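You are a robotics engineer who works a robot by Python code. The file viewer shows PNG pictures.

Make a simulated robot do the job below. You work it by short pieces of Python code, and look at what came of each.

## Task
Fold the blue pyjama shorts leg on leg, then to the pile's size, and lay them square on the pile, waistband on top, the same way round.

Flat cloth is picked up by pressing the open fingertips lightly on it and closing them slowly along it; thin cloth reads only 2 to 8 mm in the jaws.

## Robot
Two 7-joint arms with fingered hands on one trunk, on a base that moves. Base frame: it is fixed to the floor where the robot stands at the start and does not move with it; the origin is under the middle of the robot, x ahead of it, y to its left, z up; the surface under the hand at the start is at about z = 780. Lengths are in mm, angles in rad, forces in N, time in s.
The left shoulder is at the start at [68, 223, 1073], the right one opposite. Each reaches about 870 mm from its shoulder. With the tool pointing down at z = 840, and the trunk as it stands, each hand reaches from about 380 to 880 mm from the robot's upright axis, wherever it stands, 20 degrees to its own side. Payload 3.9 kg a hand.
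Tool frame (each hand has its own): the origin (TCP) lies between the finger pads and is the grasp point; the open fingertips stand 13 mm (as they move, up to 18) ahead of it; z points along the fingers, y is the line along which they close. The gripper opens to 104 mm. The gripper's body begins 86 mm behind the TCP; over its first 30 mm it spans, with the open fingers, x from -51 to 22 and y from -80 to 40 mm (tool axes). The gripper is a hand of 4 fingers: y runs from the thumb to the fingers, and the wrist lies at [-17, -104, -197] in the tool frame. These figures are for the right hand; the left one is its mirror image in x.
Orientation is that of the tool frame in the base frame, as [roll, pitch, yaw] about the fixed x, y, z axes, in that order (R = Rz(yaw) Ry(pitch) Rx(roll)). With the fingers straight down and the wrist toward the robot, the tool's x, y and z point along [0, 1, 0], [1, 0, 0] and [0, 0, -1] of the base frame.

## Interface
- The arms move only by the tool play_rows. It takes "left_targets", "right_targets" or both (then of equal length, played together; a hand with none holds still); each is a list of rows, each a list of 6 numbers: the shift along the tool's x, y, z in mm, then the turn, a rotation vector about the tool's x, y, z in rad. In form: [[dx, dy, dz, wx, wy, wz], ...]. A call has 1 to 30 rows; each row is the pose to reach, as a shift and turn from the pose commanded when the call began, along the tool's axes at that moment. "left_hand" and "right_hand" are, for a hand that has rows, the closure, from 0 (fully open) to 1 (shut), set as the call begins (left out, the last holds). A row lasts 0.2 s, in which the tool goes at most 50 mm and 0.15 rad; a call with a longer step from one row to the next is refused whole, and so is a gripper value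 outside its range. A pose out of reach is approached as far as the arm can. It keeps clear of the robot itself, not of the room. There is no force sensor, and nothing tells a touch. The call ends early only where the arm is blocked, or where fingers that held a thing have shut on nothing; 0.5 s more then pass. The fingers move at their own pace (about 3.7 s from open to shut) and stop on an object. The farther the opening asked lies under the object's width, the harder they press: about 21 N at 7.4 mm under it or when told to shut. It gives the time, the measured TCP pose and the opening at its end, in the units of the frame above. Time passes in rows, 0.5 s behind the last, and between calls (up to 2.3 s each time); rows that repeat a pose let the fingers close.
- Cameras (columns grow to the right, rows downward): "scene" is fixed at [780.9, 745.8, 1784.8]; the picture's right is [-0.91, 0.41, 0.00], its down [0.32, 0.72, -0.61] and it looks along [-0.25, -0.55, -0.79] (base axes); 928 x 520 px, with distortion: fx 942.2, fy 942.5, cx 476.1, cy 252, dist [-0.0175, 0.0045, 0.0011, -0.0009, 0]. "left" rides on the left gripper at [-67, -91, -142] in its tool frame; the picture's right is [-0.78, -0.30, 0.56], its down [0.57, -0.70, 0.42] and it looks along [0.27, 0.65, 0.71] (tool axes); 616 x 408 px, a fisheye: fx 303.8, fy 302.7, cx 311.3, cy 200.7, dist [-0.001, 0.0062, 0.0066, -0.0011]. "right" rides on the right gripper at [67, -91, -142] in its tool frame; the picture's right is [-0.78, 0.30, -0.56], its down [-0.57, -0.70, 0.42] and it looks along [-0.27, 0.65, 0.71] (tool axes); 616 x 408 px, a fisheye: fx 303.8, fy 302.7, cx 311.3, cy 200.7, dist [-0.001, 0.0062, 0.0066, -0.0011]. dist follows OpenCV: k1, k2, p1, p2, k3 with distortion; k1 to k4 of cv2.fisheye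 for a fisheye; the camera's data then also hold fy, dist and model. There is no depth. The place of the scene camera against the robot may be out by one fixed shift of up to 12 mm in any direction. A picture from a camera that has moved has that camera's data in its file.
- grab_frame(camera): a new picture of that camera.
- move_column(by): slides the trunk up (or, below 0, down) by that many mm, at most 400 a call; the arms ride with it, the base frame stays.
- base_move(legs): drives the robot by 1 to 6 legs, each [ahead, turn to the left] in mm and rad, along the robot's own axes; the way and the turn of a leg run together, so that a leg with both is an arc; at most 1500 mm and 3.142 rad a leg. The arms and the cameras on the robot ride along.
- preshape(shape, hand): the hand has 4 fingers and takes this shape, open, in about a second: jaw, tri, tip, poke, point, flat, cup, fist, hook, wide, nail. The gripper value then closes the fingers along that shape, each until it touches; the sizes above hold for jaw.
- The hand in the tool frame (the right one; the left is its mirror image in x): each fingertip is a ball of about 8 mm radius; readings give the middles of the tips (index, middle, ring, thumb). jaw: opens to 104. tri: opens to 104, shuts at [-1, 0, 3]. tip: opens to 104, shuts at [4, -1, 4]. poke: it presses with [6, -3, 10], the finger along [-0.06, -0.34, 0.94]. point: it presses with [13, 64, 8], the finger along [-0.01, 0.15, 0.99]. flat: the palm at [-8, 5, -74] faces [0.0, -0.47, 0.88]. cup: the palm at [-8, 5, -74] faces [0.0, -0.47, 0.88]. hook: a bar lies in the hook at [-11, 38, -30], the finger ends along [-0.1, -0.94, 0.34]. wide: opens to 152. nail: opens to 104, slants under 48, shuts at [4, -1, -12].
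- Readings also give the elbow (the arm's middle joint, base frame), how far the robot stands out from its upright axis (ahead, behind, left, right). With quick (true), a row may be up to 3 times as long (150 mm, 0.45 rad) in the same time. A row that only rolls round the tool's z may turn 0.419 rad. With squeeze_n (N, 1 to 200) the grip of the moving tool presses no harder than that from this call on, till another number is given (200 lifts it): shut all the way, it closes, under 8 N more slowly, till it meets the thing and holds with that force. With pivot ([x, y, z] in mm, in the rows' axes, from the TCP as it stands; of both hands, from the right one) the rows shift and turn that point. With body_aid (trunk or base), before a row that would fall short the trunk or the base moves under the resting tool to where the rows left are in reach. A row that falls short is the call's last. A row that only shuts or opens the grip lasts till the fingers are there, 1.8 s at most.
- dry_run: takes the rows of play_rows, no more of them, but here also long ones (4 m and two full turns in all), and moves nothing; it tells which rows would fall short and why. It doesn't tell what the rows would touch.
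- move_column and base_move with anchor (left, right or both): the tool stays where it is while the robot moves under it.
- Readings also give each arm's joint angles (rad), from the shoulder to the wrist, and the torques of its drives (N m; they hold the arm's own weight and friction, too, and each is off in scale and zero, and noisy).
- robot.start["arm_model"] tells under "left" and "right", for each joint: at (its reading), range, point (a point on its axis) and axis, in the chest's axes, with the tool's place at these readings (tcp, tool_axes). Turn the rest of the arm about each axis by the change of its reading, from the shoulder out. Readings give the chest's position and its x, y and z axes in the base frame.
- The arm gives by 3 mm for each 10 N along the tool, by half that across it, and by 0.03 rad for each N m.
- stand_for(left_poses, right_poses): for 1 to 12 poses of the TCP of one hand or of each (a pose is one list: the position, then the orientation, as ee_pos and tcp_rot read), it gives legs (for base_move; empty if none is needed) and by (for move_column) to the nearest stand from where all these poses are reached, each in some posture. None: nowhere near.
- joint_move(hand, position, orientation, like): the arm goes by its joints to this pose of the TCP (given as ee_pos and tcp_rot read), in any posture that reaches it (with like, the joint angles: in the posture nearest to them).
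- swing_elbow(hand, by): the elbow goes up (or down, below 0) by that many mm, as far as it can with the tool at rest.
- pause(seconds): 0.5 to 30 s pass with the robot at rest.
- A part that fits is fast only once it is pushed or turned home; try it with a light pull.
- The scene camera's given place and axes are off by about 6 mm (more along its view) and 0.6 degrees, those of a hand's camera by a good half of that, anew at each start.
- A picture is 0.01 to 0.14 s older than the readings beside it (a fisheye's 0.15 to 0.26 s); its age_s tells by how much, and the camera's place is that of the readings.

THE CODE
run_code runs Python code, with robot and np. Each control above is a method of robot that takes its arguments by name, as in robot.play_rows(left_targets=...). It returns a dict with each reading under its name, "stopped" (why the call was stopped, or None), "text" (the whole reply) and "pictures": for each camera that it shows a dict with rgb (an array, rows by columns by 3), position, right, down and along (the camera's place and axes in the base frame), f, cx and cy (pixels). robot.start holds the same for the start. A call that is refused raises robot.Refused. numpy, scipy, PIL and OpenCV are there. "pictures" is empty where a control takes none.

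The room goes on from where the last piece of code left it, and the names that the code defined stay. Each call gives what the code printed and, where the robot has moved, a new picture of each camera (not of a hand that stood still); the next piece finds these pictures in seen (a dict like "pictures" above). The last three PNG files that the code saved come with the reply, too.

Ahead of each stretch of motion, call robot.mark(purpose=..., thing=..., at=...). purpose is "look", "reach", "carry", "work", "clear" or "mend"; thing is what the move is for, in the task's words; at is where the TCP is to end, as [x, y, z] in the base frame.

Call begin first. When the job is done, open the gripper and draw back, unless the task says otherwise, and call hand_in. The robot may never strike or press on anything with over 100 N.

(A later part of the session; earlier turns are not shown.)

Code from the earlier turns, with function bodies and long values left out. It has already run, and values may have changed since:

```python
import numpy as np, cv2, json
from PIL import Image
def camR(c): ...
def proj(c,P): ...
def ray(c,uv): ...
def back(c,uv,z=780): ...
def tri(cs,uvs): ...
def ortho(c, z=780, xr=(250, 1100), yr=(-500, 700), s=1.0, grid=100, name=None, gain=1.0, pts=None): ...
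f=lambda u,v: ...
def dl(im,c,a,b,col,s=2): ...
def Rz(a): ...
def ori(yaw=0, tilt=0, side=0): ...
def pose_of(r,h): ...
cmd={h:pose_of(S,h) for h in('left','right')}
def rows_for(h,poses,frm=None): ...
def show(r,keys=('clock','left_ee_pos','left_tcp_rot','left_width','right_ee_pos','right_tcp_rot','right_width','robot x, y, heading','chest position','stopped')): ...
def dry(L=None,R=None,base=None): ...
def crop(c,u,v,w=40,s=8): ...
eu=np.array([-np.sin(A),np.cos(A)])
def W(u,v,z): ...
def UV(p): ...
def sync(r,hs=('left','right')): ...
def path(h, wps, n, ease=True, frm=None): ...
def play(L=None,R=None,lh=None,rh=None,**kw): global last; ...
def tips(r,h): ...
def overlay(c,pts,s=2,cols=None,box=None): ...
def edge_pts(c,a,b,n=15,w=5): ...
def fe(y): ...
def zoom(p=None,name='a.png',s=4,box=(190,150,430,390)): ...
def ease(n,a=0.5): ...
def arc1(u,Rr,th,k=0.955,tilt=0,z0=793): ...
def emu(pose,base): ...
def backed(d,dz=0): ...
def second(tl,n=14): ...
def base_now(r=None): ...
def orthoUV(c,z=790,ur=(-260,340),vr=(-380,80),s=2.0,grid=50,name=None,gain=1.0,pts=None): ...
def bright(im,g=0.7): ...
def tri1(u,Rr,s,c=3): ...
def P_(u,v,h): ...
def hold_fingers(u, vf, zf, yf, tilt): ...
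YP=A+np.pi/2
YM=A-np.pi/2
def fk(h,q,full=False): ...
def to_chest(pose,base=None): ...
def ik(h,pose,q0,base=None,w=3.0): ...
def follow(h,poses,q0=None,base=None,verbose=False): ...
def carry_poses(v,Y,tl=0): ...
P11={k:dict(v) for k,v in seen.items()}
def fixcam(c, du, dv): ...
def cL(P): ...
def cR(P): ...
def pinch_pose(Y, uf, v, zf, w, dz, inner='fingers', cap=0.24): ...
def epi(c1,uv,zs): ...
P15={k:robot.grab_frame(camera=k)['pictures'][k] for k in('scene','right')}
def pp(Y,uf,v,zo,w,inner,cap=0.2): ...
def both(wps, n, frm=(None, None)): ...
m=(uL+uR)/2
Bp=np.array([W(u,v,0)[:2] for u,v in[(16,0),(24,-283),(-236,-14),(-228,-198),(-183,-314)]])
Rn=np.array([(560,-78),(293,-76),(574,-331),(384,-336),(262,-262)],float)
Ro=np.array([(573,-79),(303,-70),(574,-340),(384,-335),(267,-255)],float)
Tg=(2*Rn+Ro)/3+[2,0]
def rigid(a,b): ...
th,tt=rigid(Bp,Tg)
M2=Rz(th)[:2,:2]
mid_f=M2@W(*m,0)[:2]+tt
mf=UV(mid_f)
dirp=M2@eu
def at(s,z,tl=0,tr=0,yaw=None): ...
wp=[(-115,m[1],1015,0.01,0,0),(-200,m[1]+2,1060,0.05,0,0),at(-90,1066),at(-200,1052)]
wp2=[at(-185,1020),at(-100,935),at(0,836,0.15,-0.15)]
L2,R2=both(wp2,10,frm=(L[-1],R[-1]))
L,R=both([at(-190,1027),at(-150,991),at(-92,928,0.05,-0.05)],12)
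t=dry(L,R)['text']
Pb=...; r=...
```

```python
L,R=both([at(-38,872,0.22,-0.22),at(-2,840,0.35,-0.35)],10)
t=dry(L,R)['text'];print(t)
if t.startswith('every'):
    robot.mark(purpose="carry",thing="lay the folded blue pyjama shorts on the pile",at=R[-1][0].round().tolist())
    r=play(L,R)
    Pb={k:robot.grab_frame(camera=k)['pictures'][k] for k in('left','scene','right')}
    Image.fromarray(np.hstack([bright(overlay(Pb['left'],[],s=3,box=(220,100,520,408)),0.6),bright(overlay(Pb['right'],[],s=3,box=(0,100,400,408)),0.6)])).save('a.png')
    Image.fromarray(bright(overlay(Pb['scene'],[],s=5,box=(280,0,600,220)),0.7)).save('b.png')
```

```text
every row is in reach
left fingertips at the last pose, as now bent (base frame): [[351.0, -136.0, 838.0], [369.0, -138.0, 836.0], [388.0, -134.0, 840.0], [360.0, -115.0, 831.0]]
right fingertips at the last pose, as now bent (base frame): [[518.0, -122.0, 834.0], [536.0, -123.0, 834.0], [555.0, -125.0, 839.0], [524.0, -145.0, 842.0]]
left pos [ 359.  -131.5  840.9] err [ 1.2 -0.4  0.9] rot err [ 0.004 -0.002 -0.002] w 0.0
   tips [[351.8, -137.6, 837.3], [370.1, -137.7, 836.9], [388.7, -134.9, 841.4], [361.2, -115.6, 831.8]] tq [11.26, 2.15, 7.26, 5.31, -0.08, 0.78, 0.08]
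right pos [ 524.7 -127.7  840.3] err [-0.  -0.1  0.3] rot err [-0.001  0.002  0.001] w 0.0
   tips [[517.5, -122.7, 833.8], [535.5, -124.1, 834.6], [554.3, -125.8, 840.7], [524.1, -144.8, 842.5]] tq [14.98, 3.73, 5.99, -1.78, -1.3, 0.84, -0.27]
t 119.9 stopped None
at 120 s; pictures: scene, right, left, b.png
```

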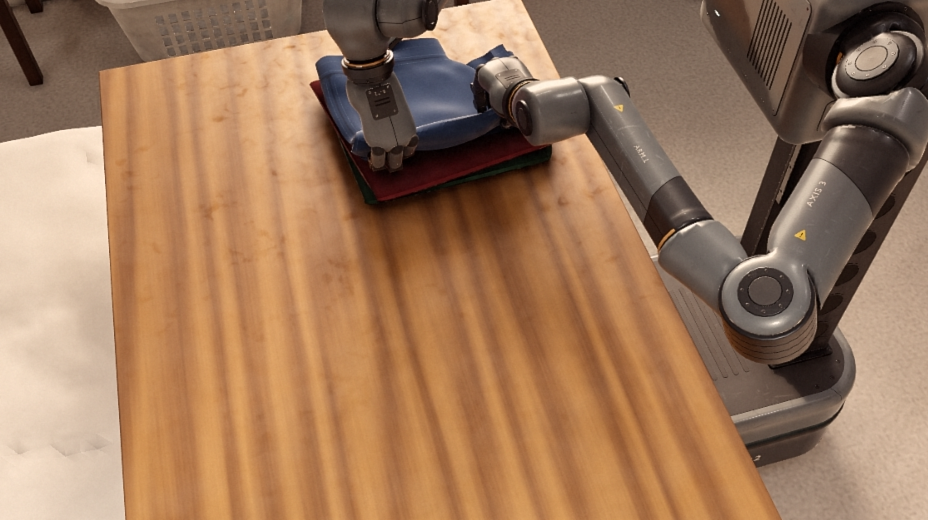

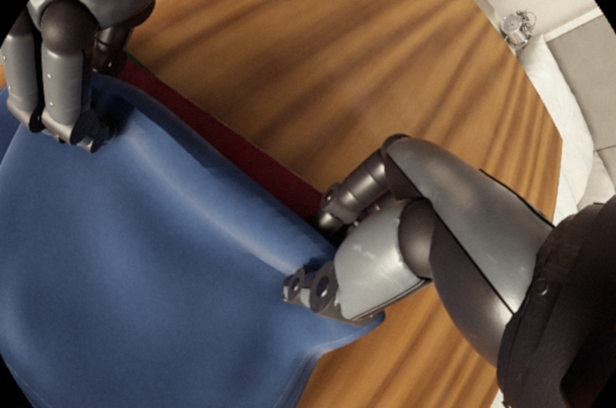

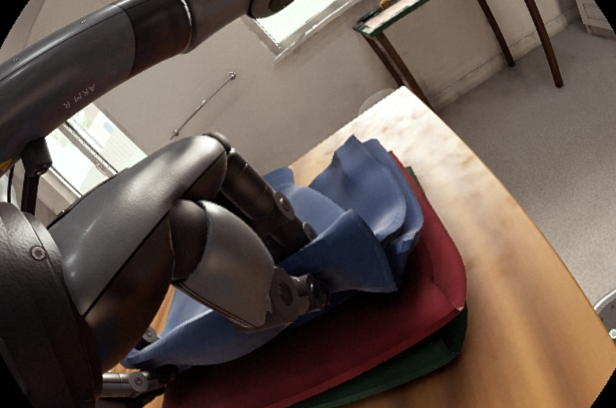

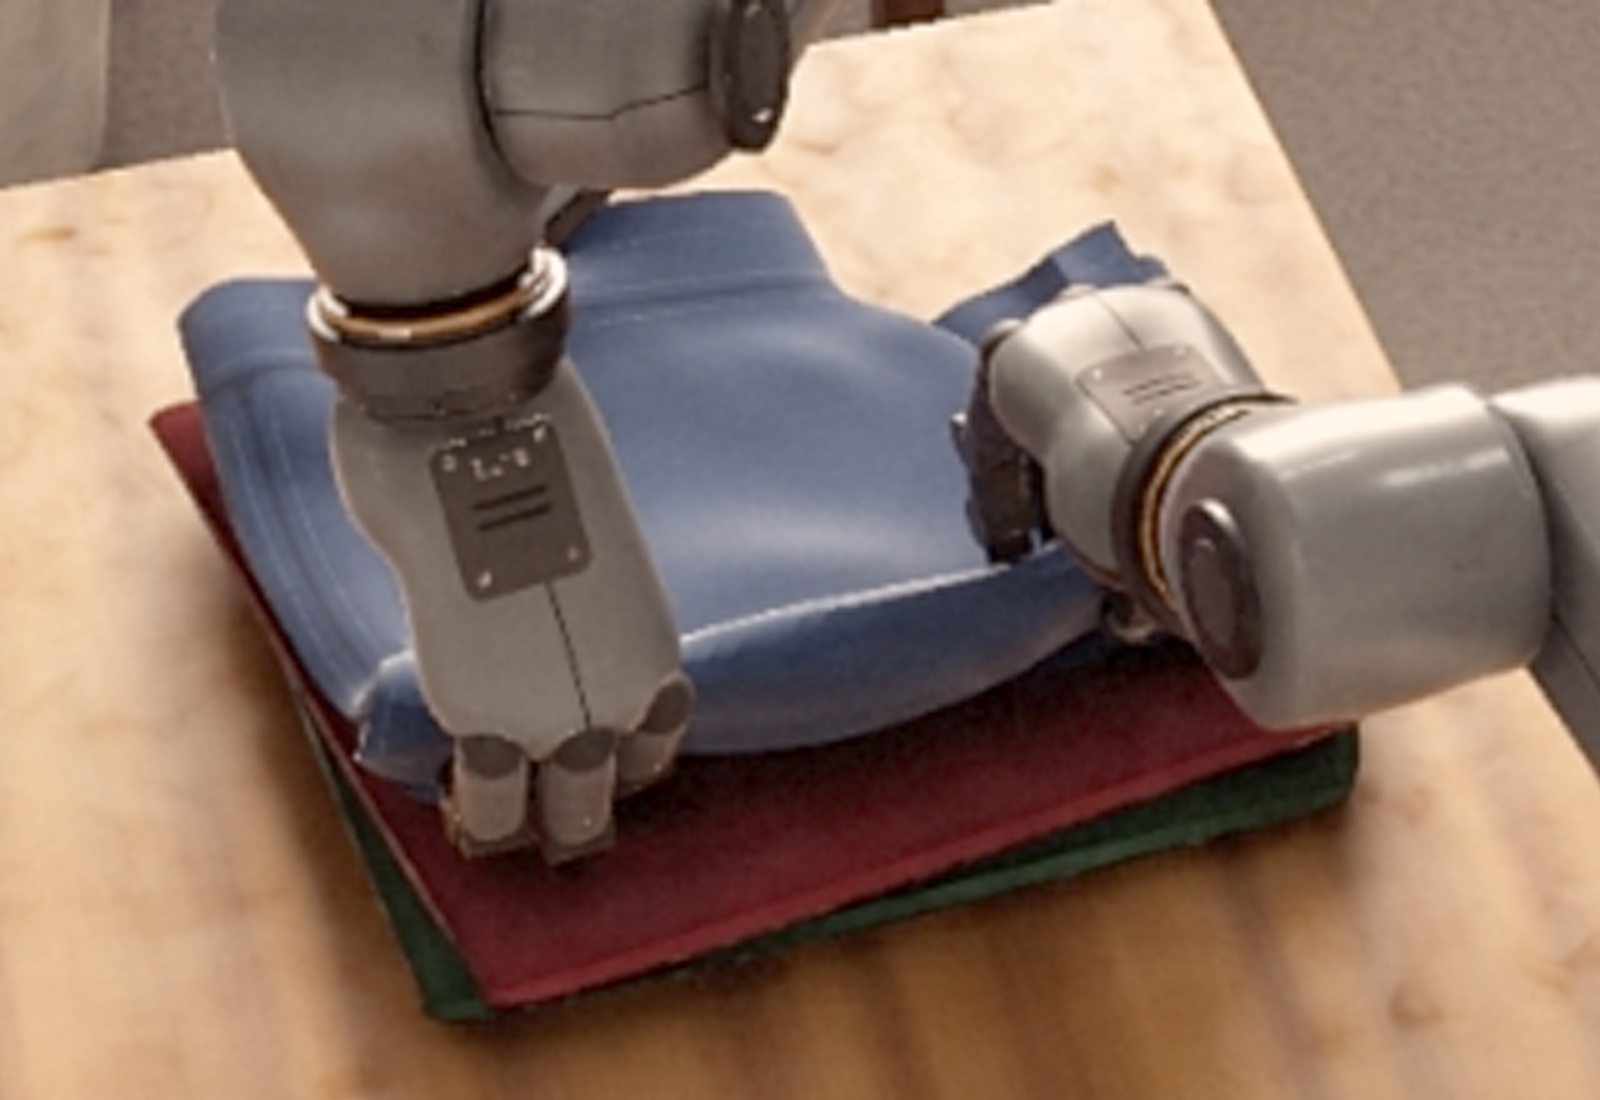

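```python
P17=Pb
sc=P17['scene']
f5=lambda x,y:(280+(x+.5)/5-.5,(y+.5)/5-.5)
print('waist near',tri([sc,cL(P17)],[f5(785,195),(290,168)]))
print('hem top',tri([sc,cL(P17)],[f5(1112,222),(355,135)]))
print('hem low',tri([sc,cL(P17)],[f5(1160,262),(378,139)]))
print('red crease near',tri([sc,cL(P17)],[f5(1372,705),(464,308)]))
for z in(825,835,845): print(z,back(sc,[f5(180,318),f5(215,282),f5(785,195)],z).round()[:,:2].tolist())
print('red',back(sc,[f5(150,418),f5(720,242)],812).round())
ortho(sc,z=830,xr=(220,650),yr=(-430,0),s=2.2,grid=50,name='a.png',gain=1.3)
Image.fromarray(bright(overlay(P17['left'],[],s=5,box=(240,110,490,400)),0.6)).save('b.png')
```

```text
waist near (array([ 372.25713173, -319.42154753,  829.28761758]), [5.8, 5.8])
hem top (array([ 289.73322336, -259.89402096,  837.28668586]), [5.2, 5.2])
hem low (array([ 275.44810855, -253.85014082,  822.24943111]), [4.4, 4.4])
red crease near (array([294.91094514, -67.82132442, 817.03243158]), [0.4, 0.4])
825 [[555.0, -354.0], [540.0, -365.0], [365.0, -331.0]]
835 [[557.0, -343.0], [542.0, -354.0], [370.0, -320.0]]
845 [[560.0, -331.0], [545.0, -342.0], [374.0, -309.0]]
red [[ 574. -330.  812.]
 [ 387. -334.  812.]]
at 120 s; pictures: a.png, b.png
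```

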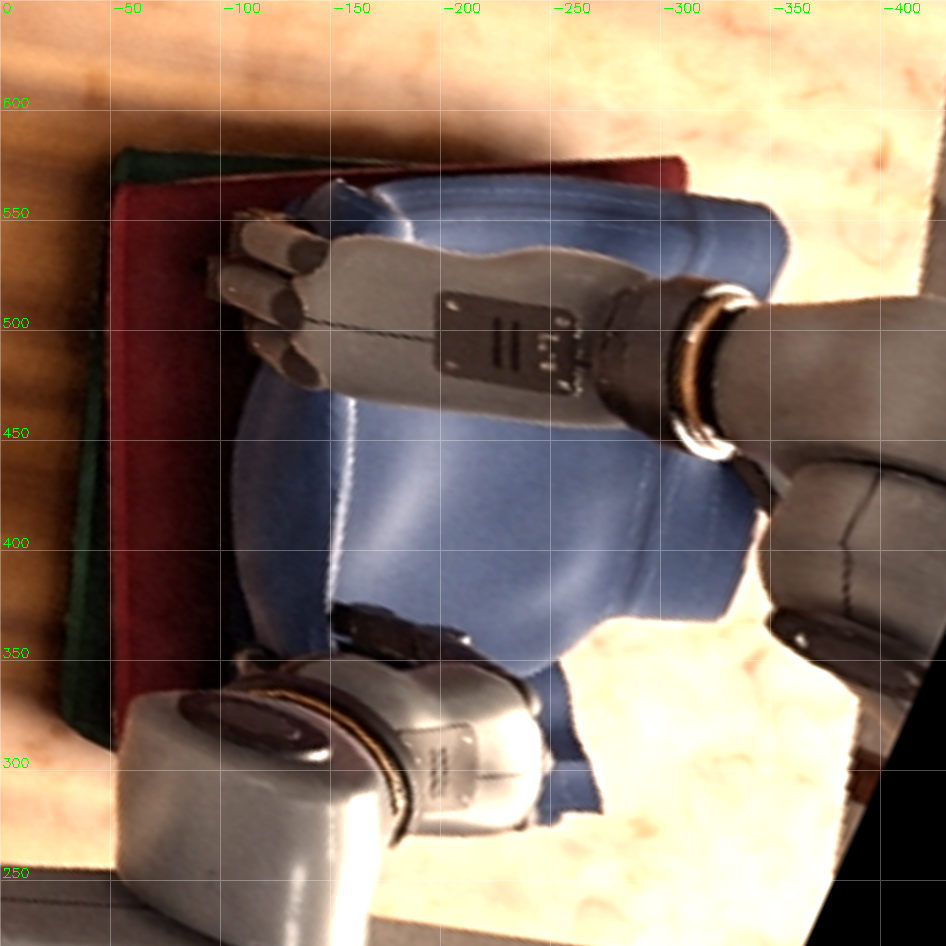

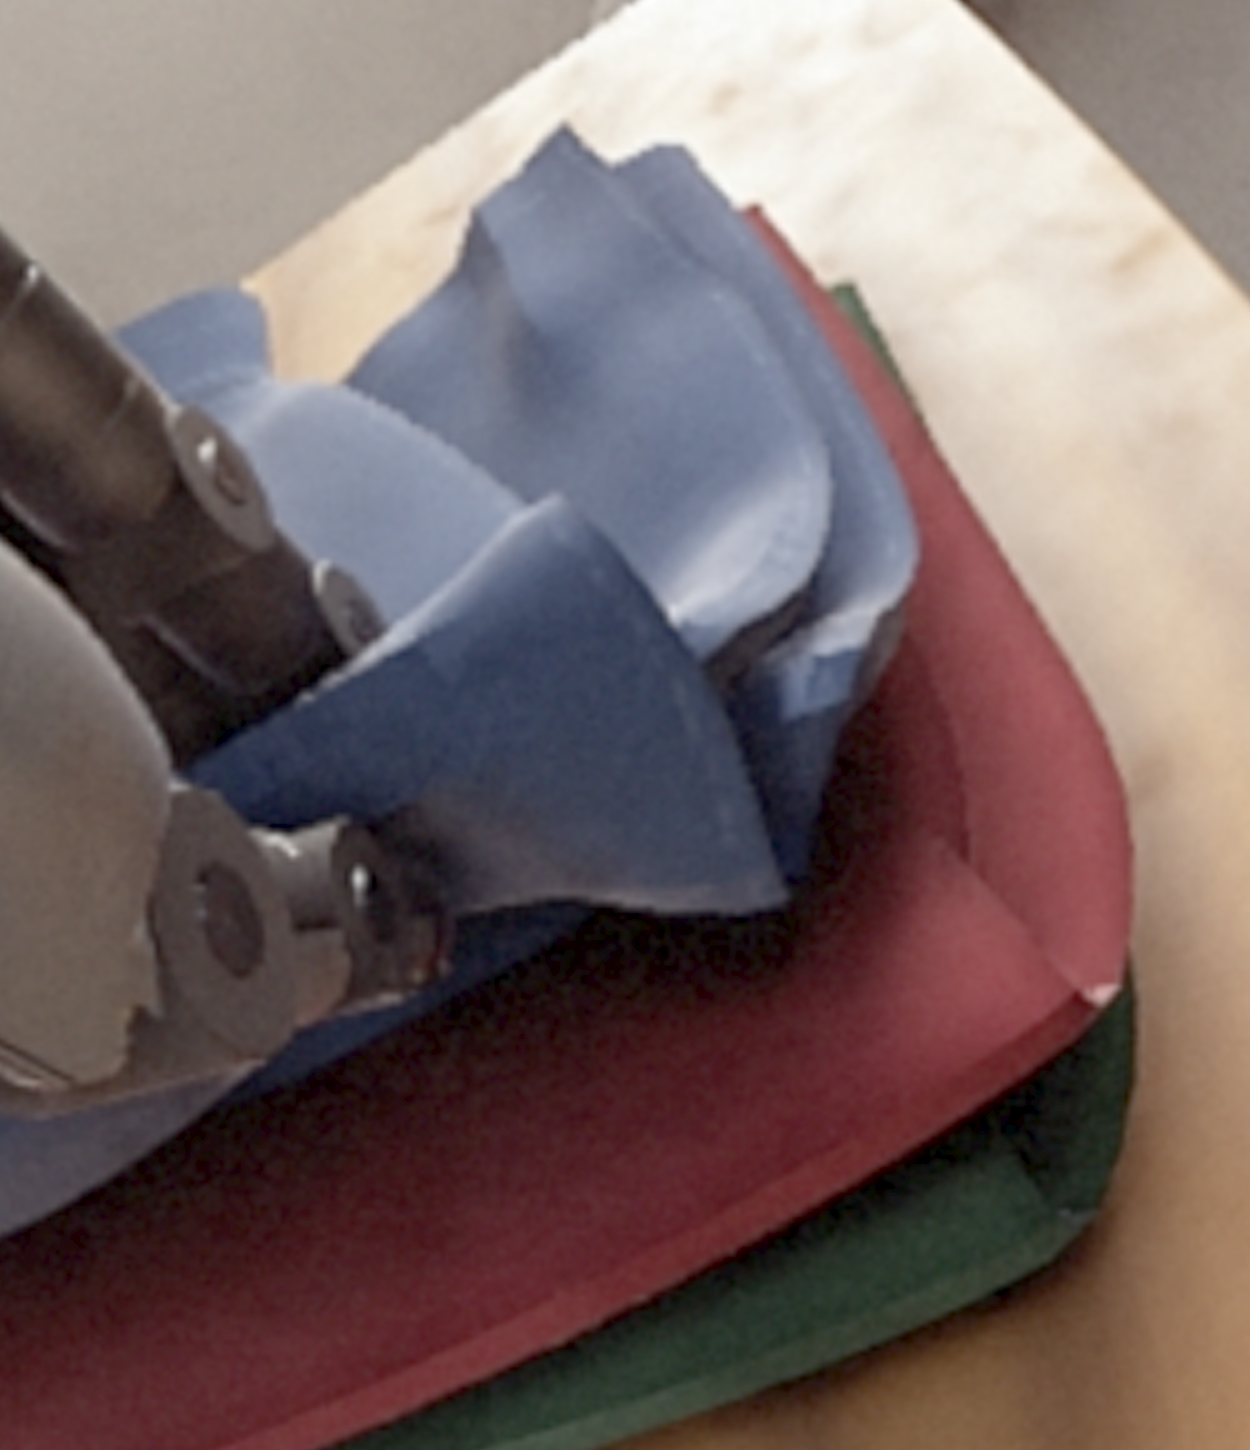

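```python
def tip_pose(Y,p,w,t,inner):
    M=ori(Y,t)
    tip=np.array([0,w/2+9-3*max(0,1-w/20),3.9]) if inner=='fingers' else np.array([0,-w/2-9-3*max(0,1-w/20),2.8])
    return (np.asarray(p)-M@tip,M)
pl=cmd['left'][0]+cmd['left'][1]@[0,6,3.9]; pr=cmd['right'][0]+cmd['right'][1]@[0,-14,2.8]; print(pl,pr)
pl2=pl+[3,4,0]; pr2=pr+[3,8,-1]
L=[(cmd['left'][0]+(pl2-pl)*e,cmd['left'][1]) for e in ease(3)]; R=[(cmd['right'][0]+(pr2-pr)*e,cmd['right'][1]) for e in ease(3)]
L2=[];R2=[]
for i in range(13):
    w=min(72,4+5.7*(i+1.0)); d=w+19
    L2.append(tip_pose(YM+th,pl2,w,min(0.35,np.arcsin(6.5/d)),'fingers'))
    R2.append(tip_pose(YP+th,pr2,w,-min(0.35,np.arcsin(8/d)),'thumb'))
t=dry(L+L2,R+R2)['text'];print(t)
if t.startswith('every'):
    r=play(L,R)
    robot.mark(purpose="clear",thing="crease of the folded blue pyjama shorts",at=R2[-1][0].round().tolist())
    r=play(L2,R2,0.31,0.31)
    Pb={k:robot.grab_frame(camera=k)['pictures'][k] for k in('left','scene','right')}
    Image.fromarray(np.hstack([bright(overlay(Pb['left'],[],s=3,box=(220,60,520,408)),0.6),bright(overlay(Pb['right'],[],s=3,box=(0,60,340,408)),0.6)])).save('a.png')
    Image.fromarray(bright(overlay(Pb['scene'],[],s=5,box=(280,0,600,220)),0.7)).save('b.png')
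```

```text
[ 357.79411857 -138.0675396   838.39383326] [ 524.81916173 -141.72194237  842.17032571]
every row is in reach
left fingertips at the last pose, as now bent (base frame): [[354.0, -93.0, 834.0], [372.0, -94.0, 833.0], [391.0, -92.0, 838.0], [363.0, -71.0, 835.0]]
right fingertips at the last pose, as now bent (base frame): [[521.0, -82.0, 835.0], [539.0, -84.0, 836.0], [558.0, -86.0, 841.0], [527.0, -106.0, 838.0]]
left pos [ 361.7 -128.1  840.9] err [ 0.9 -1.   0.9] rot err [ 0.004  0.    -0.004] w 0.0
   tips [[354.5, -134.2, 837.3], [372.8, -134.3, 836.9], [391.3, -130.3, 841.2], [363.9, -112.2, 831.8]] tq [10.8, 2.83, 7.4, 4.32, -0.53, 0.74, 0.03]
right pos [ 526.9 -119.7  839. ] err [-0.8 -0.1  0. ] rot err [-0.001  0.003 -0.   ] w 0.0
   tips [[519.7, -114.7, 832.5], [537.7, -116.1, 833.3], [556.5, -117.8, 839.3], [526.3, -136.8, 841.2]] tq [15.42, 4.04, 6.69, -1.16, -1.27, 0.89, -0.28]
t 120.9 stopped None
left pos [360.8 -89.3 838.9] err [ 0.3 -0.4 -0.2] rot err [-0.003 -0.     0.003] w 70.5
   tips [[349.8, -133.7, 838.6], [371.7, -133.3, 838.2], [393.9, -132.8, 842.2], [360.6, -44.6, 833.6]] tq [12.19, 2.87, 8.12, 2.06, -0.89, 0.73, 0.02]
right pos [528.  -88.6 839.7] err [ 0.5  0.1 -0.3] rot err [-0.003 -0.002  0.002] w 71.5
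   tips [[517.2, -45.3, 831.4], [538.5, -46.1, 831.8], [561.2, -44.6, 835.5], [528.8, -134.4, 840.7]] tq [15.77, 4.06, 6.04, -0.09, -0.45, 0.42, -0.19]
t 123.8 stopped None
at 124 s; pictures: scene, right, left, a.png, b.png
```

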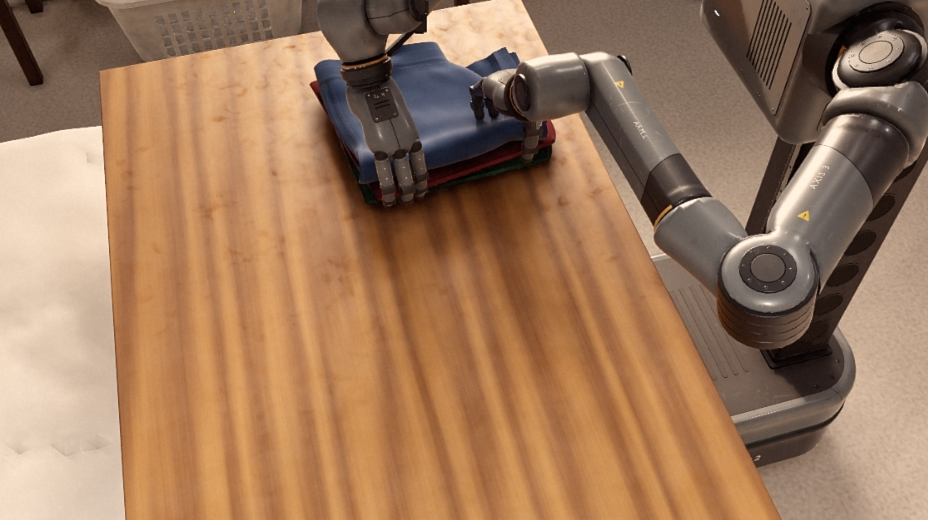

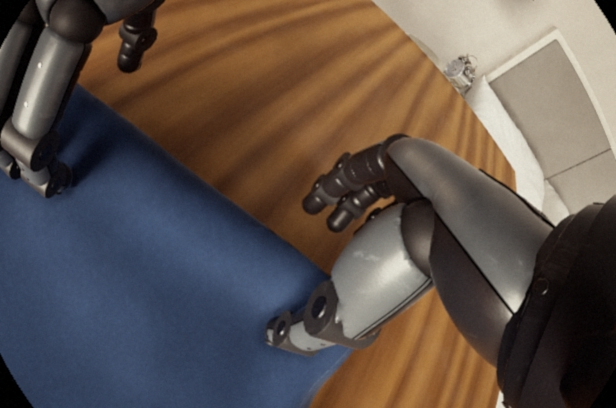

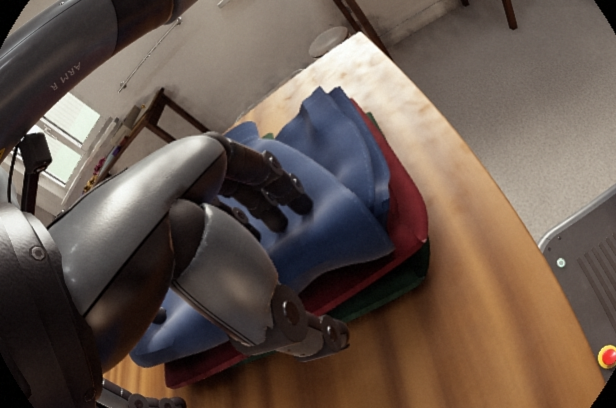

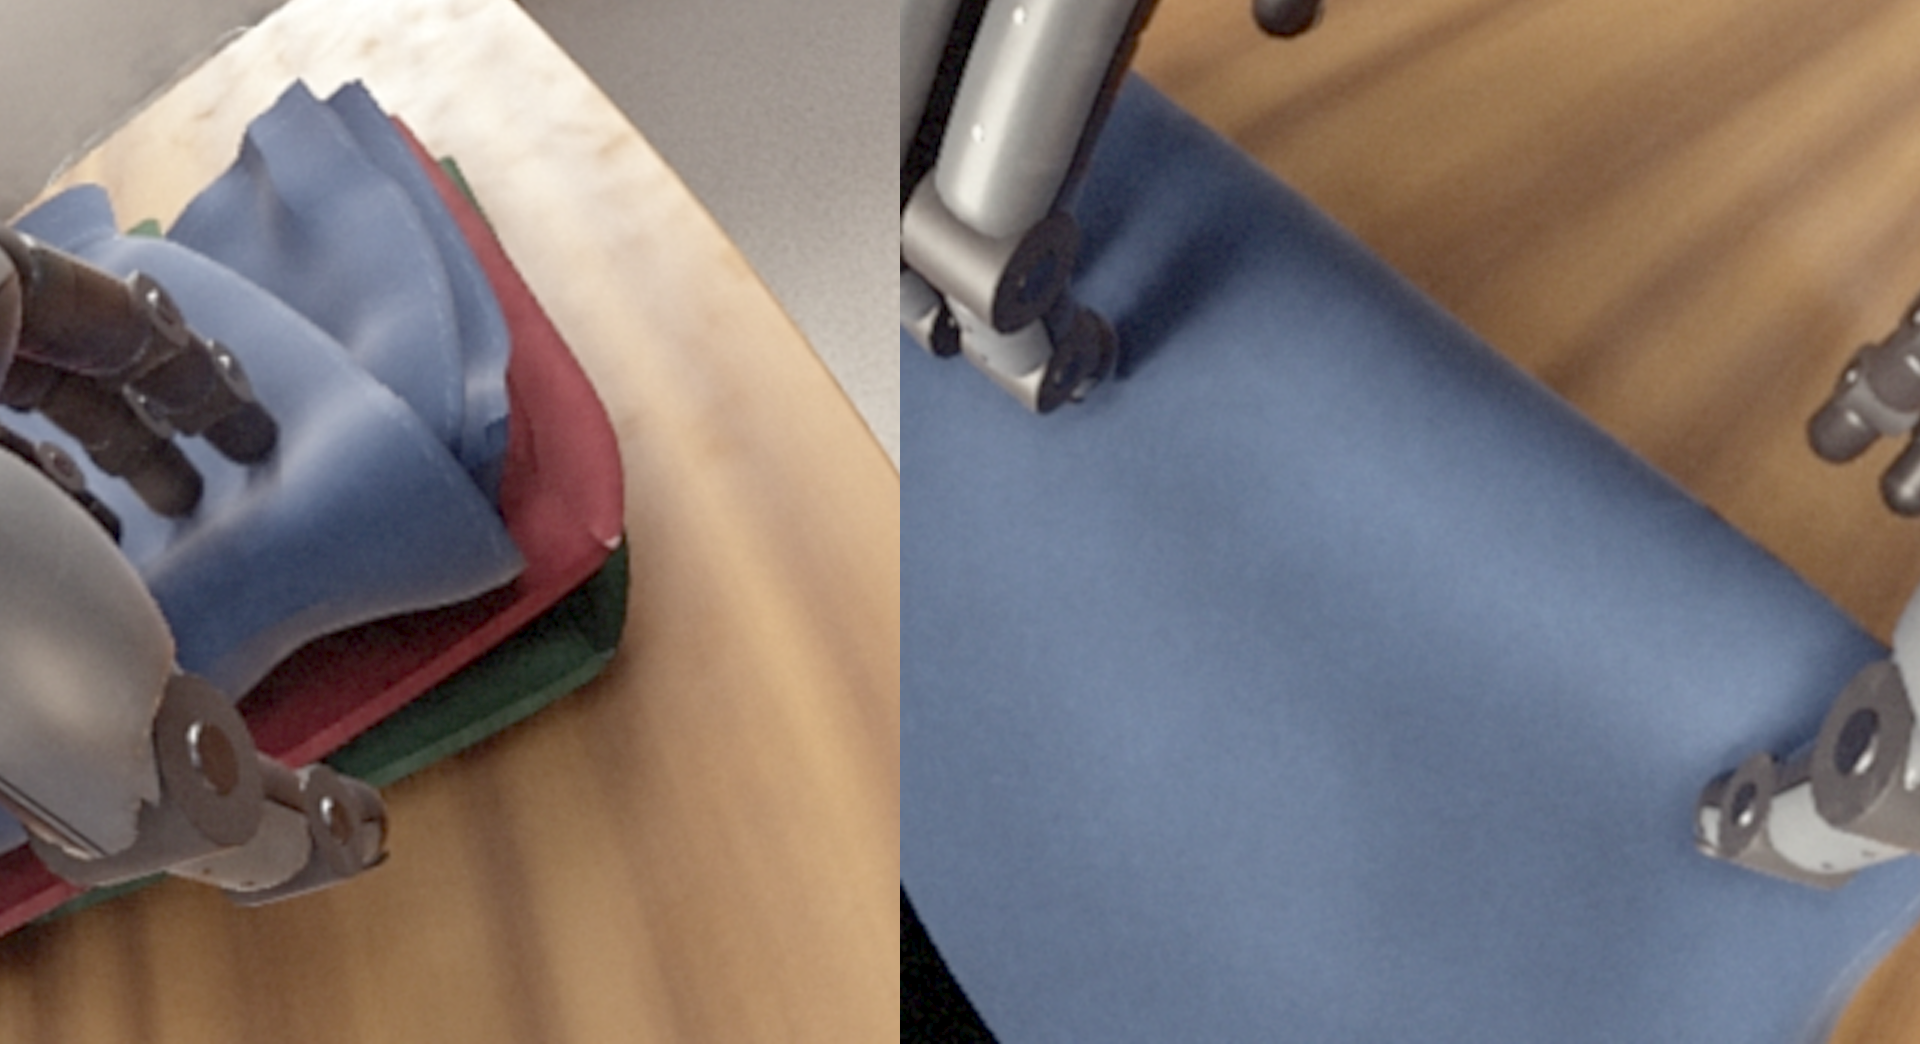

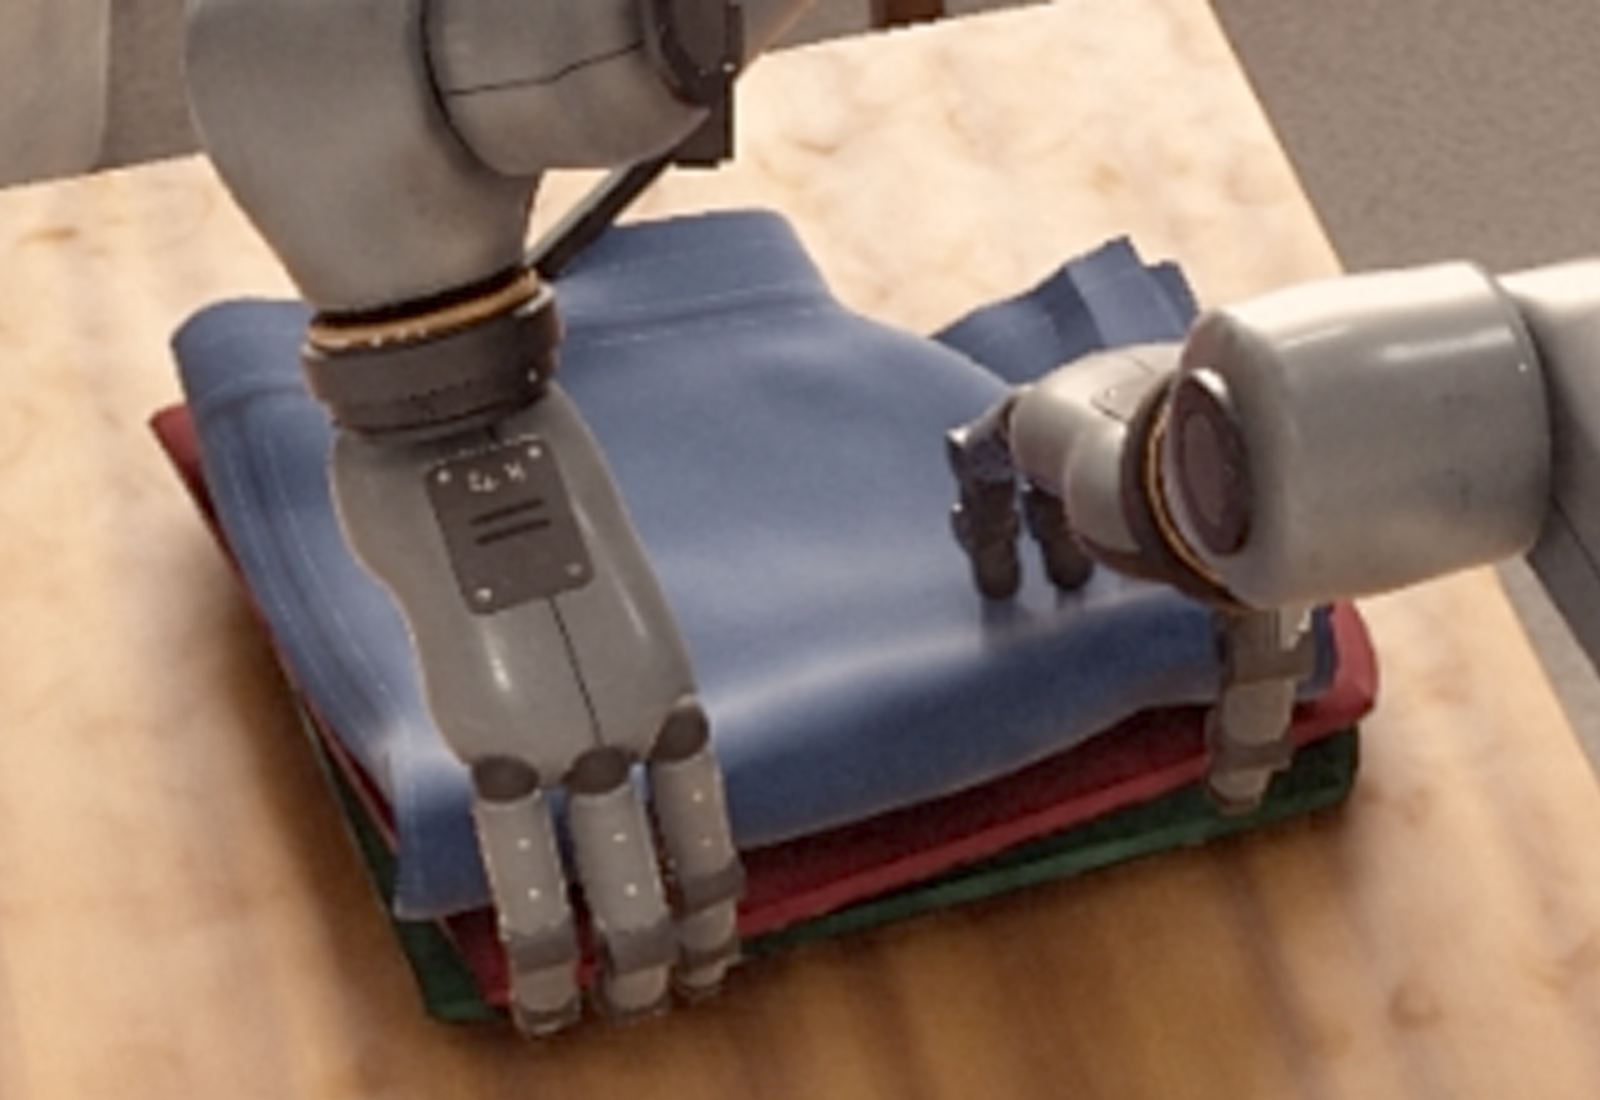

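```python
pL,ML_=cmd['left']; pR,MR_=cmd['right']
L=path('left',[(pL+[0,0,60],ML_),(np.array([345,20,955.]),ori(YM+0.1,0.05)),(np.array([330,130,975.]),ori(YM+0.1,0.05))],15)
R=path('right',[(pR+[0,0,70],MR_),(np.array([500,-230,985.]),ori(YP+0.1,0.0)),(np.array([450,-430,1000.]),ori(YP+0.05,0.1))],15)
t=dry(L,R)['text'];print(t)
if t.startswith('every'):
    robot.mark(purpose="clear",thing="folded blue pyjama shorts on the pile",at=R[-1][0].round().tolist())
    r=play(L,R,0,0)
    Pb={k:robot.grab_frame(camera=k)['pictures'][k] for k in('left','scene','right')}
    Image.fromarray(np.hstack([bright(overlay(Pb['left'],[],s=3,box=(150,0,450,340)),0.6),bright(overlay(Pb['right'],[],s=3,box=(0,0,340,340)),0.6)])).save('a.png')
    Image.fromarray(bright(overlay(Pb['scene'],[],s=5,box=(280,0,600,220)),0.7)).save('b.png')
```

```text
every row is in reach
left fingertips at the last pose, as now bent (base frame): [[317.0, 86.0, 973.0], [339.0, 85.0, 973.0], [361.0, 85.0, 977.0], [332.0, 175.0, 971.0]]
right fingertips at the last pose, as now bent (base frame): [[443.0, -385.0, 1000.0], [465.0, -388.0, 1000.0], [487.0, -389.0, 1003.0], [446.0, -474.0, 993.0]]
left pos [330.8 129.8 974.4] err [ 0.8 -0.2 -0.6] rot err [-0.001  0.001 -0.001] w 94.0
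   tips [[316.5, 71.5, 974.8], [339.3, 69.2, 973.5], [363.6, 69.0, 977.5], [332.7, 189.6, 970.4]] tq [7.17, 4.82, 6.48, -4.59, -0.39, 0.51, 0.02]
right pos [ 450.  -429.6 1000. ] err [0.  0.4 0. ] rot err [ 0.003  0.004 -0.   ] w 94.5
   tips [[444.1, -370.2, 1003.5], [466.0, -370.7, 1001.7], [490.0, -373.6, 1004.2], [444.8, -489.4, 992.7]] tq [12.11, 10.21, 5.44, -0.79, -0.07, 0.25, -0.09]
t 127.5 stopped None
at 128 s; pictures: scene, right, left, a.png, b.png
```

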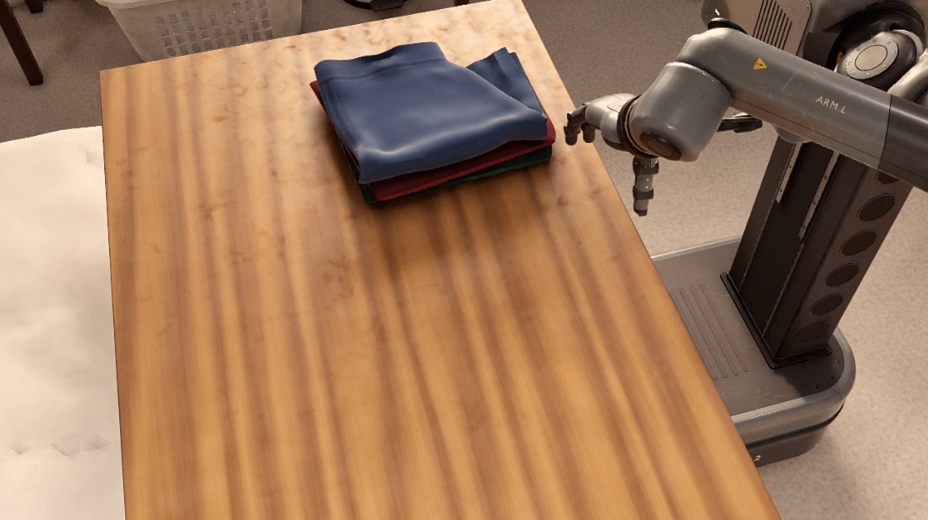

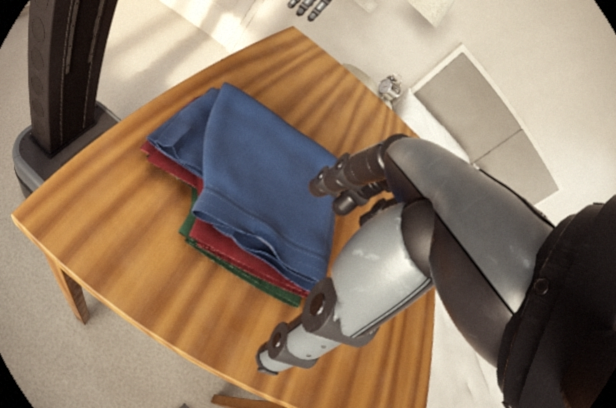

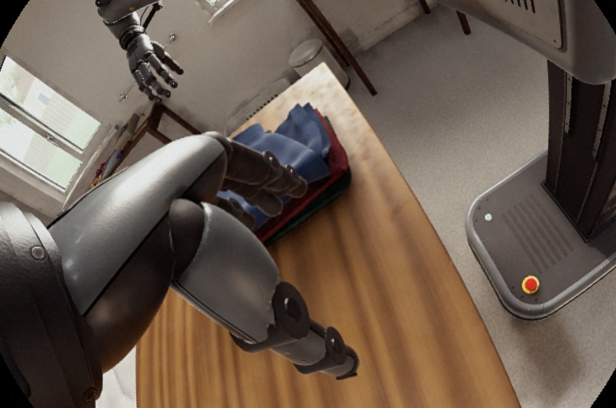

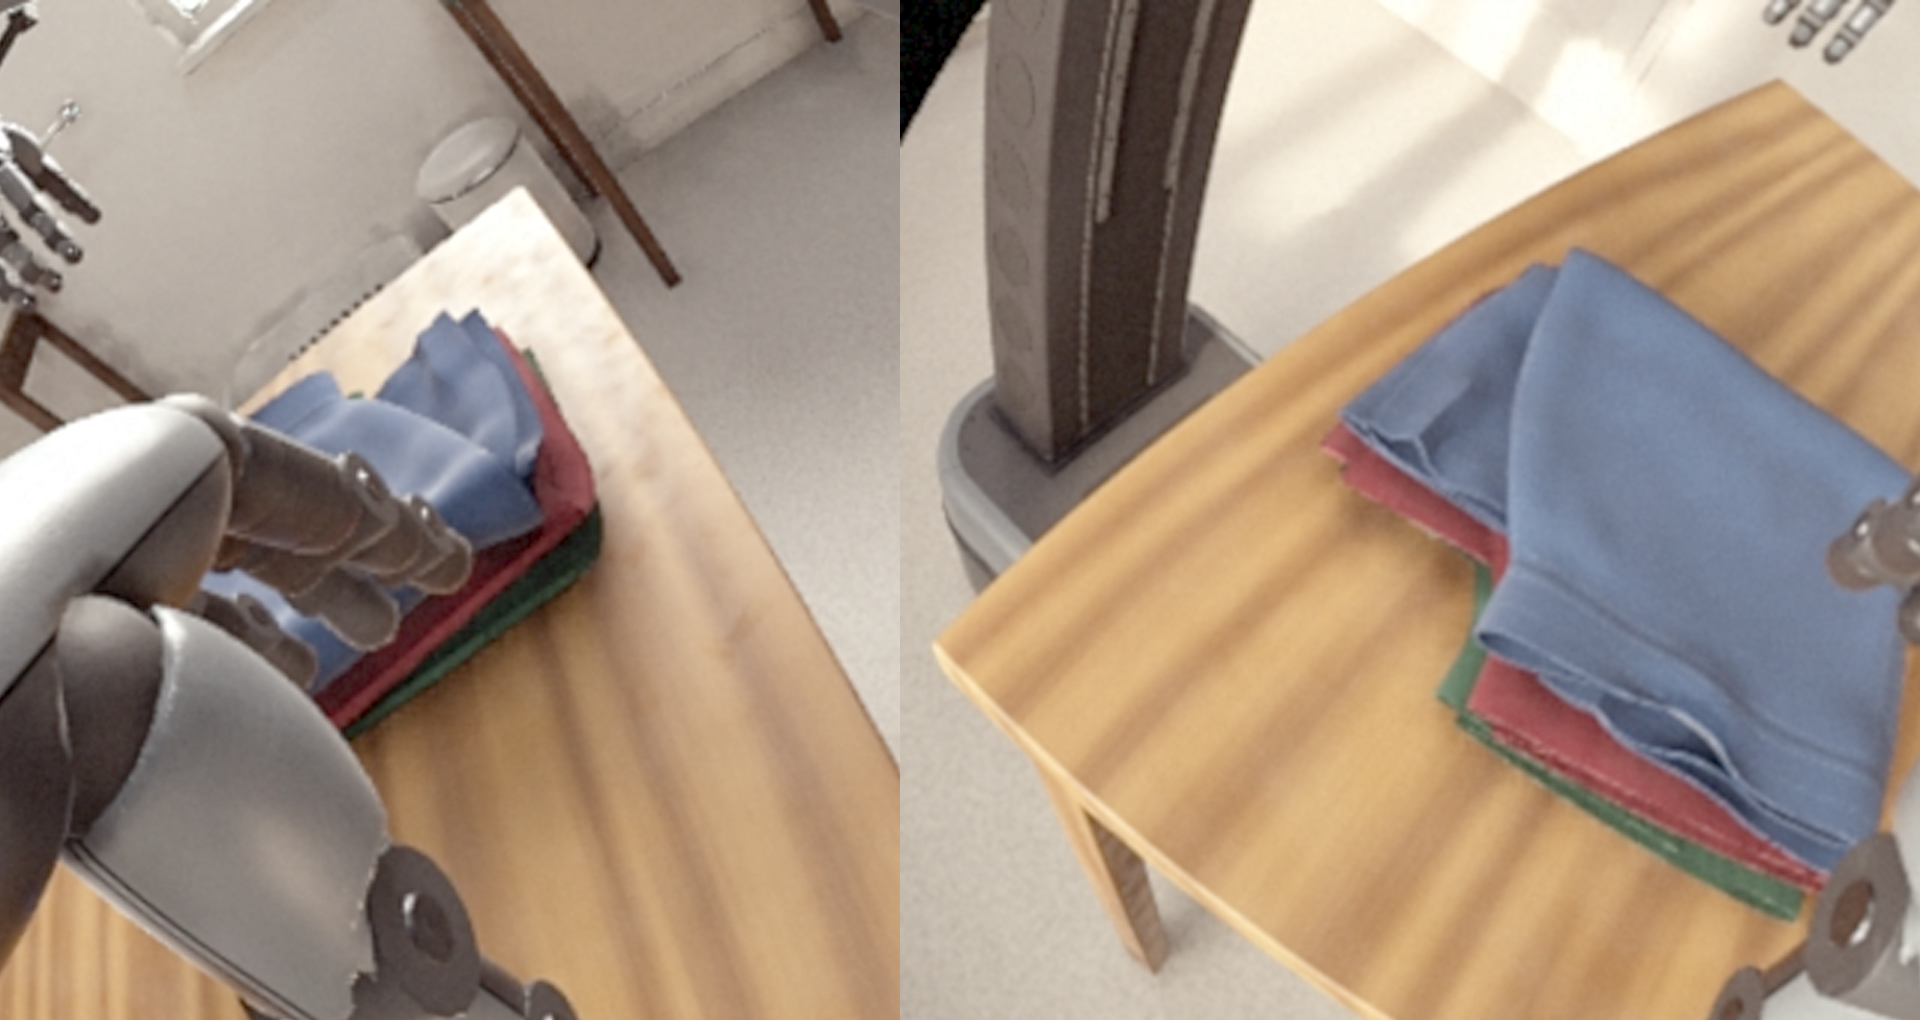

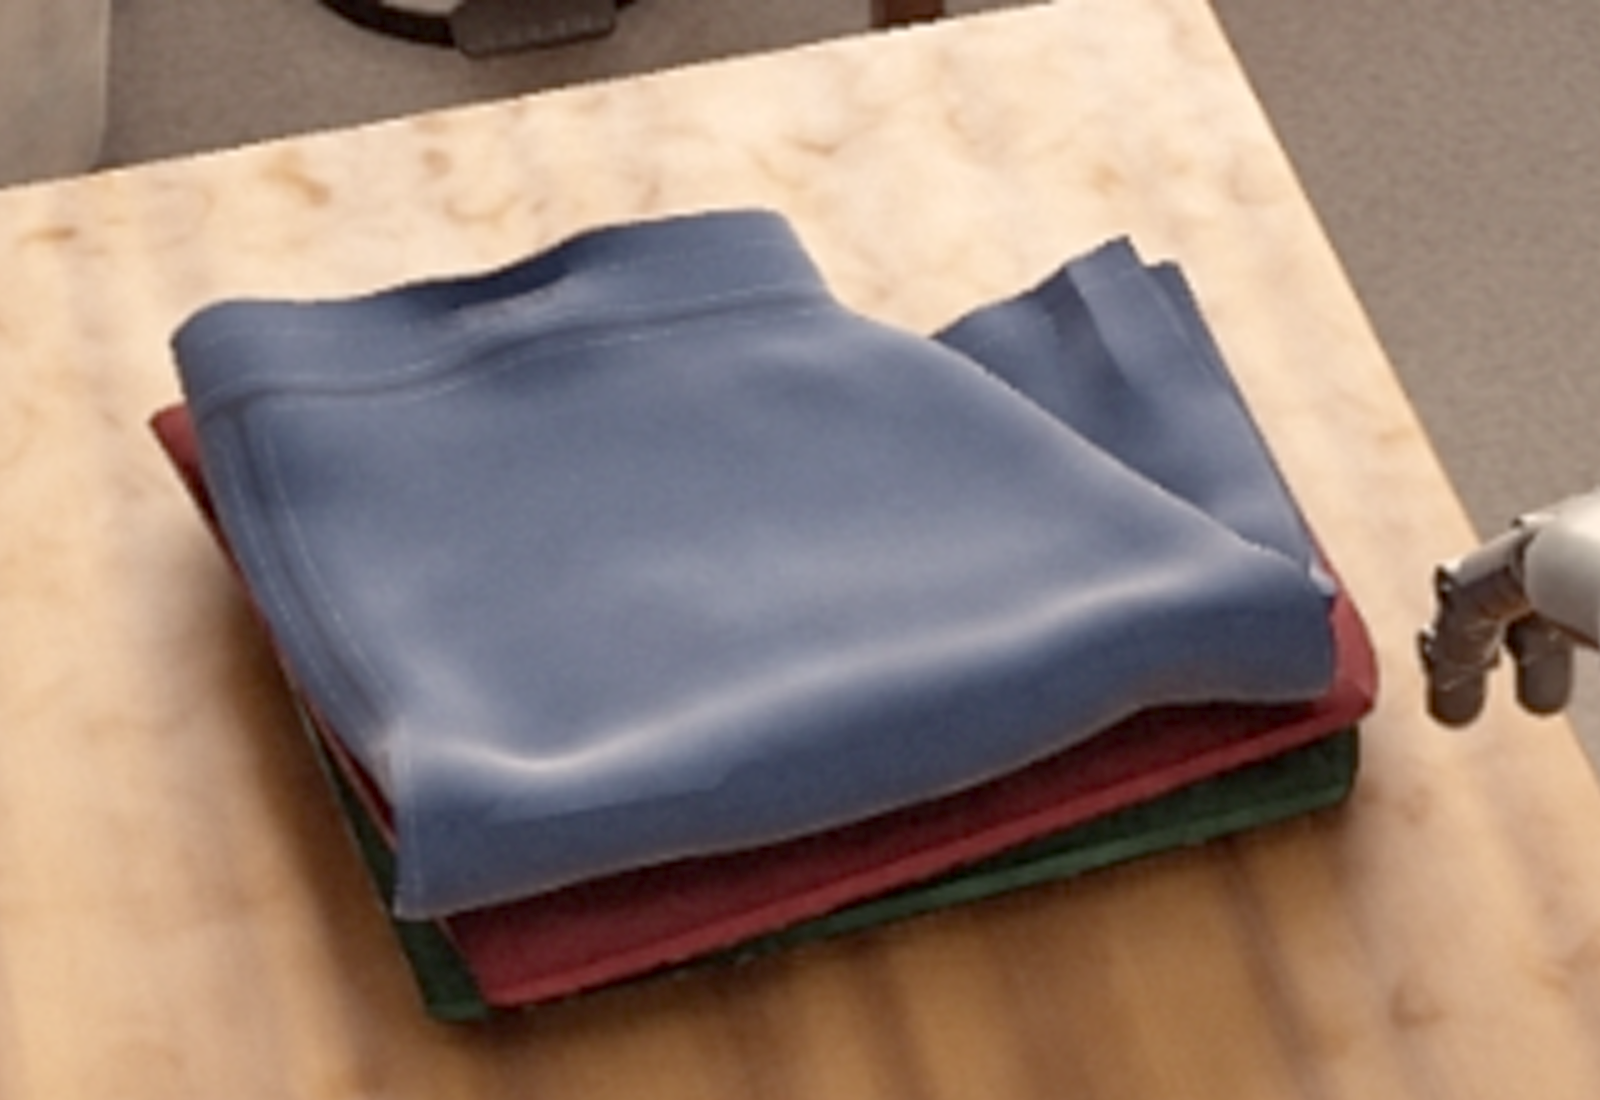

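```python
PF={k:dict(v) for k,v in seen.items()}
sc=PF['scene']; rc=cR(PF); lc=cL(PF)
fr=lambda x,y:((x-900+.5)/3-.5,(y+.5)/3-.5); fl=lambda x,y:(150+(x+.5)/3-.5,(y+.5)/3-.5)
for nm,cs,uv in(('blue waist near',[sc,rc,lc],[f5(778,213),fr(1480,630),fl(328,374)]),
 ('red waist near(old scene px)',[sc,rc],[f5(722,243),fr(1470,706)]),
 ('blue hem top',[sc,rc,lc],[f5(1127,236),fr(1352,415),fl(446,311)]),
 ('blue hem low',[sc,rc,lc],[f5(1175,262),fr(1340,413),fl(476,308)]),
 ('red hem low',[sc,rc,lc],[f5(1178,310),fr(1322,445),fl(499,328)]),
 ('blue crease near',[sc,lc],[f5(1330,695),fl(542,523)]),
 ('red crease near',[sc,lc],[f5(1372,705),fl(588,508)]),
 ('blue crease top near',[sc,rc,lc],[f5(1255,545),fr(1575,248),fl(500,462)])):
    p,e=tri(cs,uv); print(nm,p.round(),e)
def mask(c,kind):
    im=c['rgb'].astype(int); 
    return (im[...,2]>im[...,0]+4)&(im[...,2]>im[...,1]) if kind=='b' else (im[...,0]>1.6*im[...,1])&(im[...,1]<im[...,2]+14)
def foot(c,kind,z):
    mk=mask(c,kind).astype(np.uint8); mk[:,:290]=0; mk[:,570:]=0; mk[215:]=0
    mk=cv2.morphologyEx(mk,cv2.MORPH_OPEN,np.ones((3,3),np.uint8))
    cn=max(cv2.findContours(mk,cv2.RETR_EXTERNAL,cv2.CHAIN_APPROX_NONE)[0],key=cv2.contourArea)[:,0,:]
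    Q=back(c,cn,z)[:,:2].astype(np.float32); mo=cv2.moments(Q)
    return Q,cv2.minAreaRect(Q),(mo['m10']/mo['m00'],mo['m01']/mo['m00']),abs(mo['m00'])
im=ortho(sc,z=832,xr=(220,650),yr=(-430,0),s=2.2,grid=50,gain=1.3)
for nm,c,k,z,col in(('blue',sc,'b',832,(0,255,255)),('red now',P15['scene'],'r',810,(255,60,60)),('red start',P11['scene'],'r',810,(255,255,0))):
    Q,rect,cen,ar=foot(c,k,z); print(nm,np.round(rect[0]),np.round(rect[1]),round(rect[2],1),np.round(cen),round(ar),'x',Q[:,0].min().round(),Q[:,0].max().round(),'y',Q[:,1].min().round(),Q[:,1].max().round())
    cv2.polylines(im,[np.c_[(0-Q[:,1])*2.2,(650-Q[:,0])*2.2].astype(np.int32)],True,col,1)
Image.fromarray(im).save('a.png')
ortho(rc,z=832,xr=(220,650),yr=(-430,0),s=2.2,grid=50,name='b.png');
```

```text
blue waist near [ 380. -319.  832.] [7.3, 3.6, 6.2]
red waist near(old scene px) [ 389. -339.  807.] [4.5, 4.5]
blue hem top [ 287. -265.  837.] [7.7, 4.2, 9.1]
blue hem low [ 275. -258.  827.] [8.9, 4.5, 7.4]
red hem low [ 272. -261.  805.] [9.0, 4.3, 7.2]
blue crease near [314. -58. 841.] [2.7, 2.7]
red crease near [296. -67. 823.] [3.2, 3.2]
blue crease top near [ 315. -101.  856.] [2.8, 1.4, 2.7]
blue [ 429. -203.] [253. 297.] 82.4 [ 437. -198.] 62102 x 274.0 575.0 y -345.0 -71.0
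red now [ 425. -247.] [312. 364.] 0.3 [ 432. -195.] 72270 x 269.0 581.0 y -429.0 -65.0
red start [ 430. -202.] [273. 308.] 87.8 [ 441. -192.] 71736 x 274.0 586.0 y -344.0 -62.0
at 128 s; pictures: a.png, b.png
```

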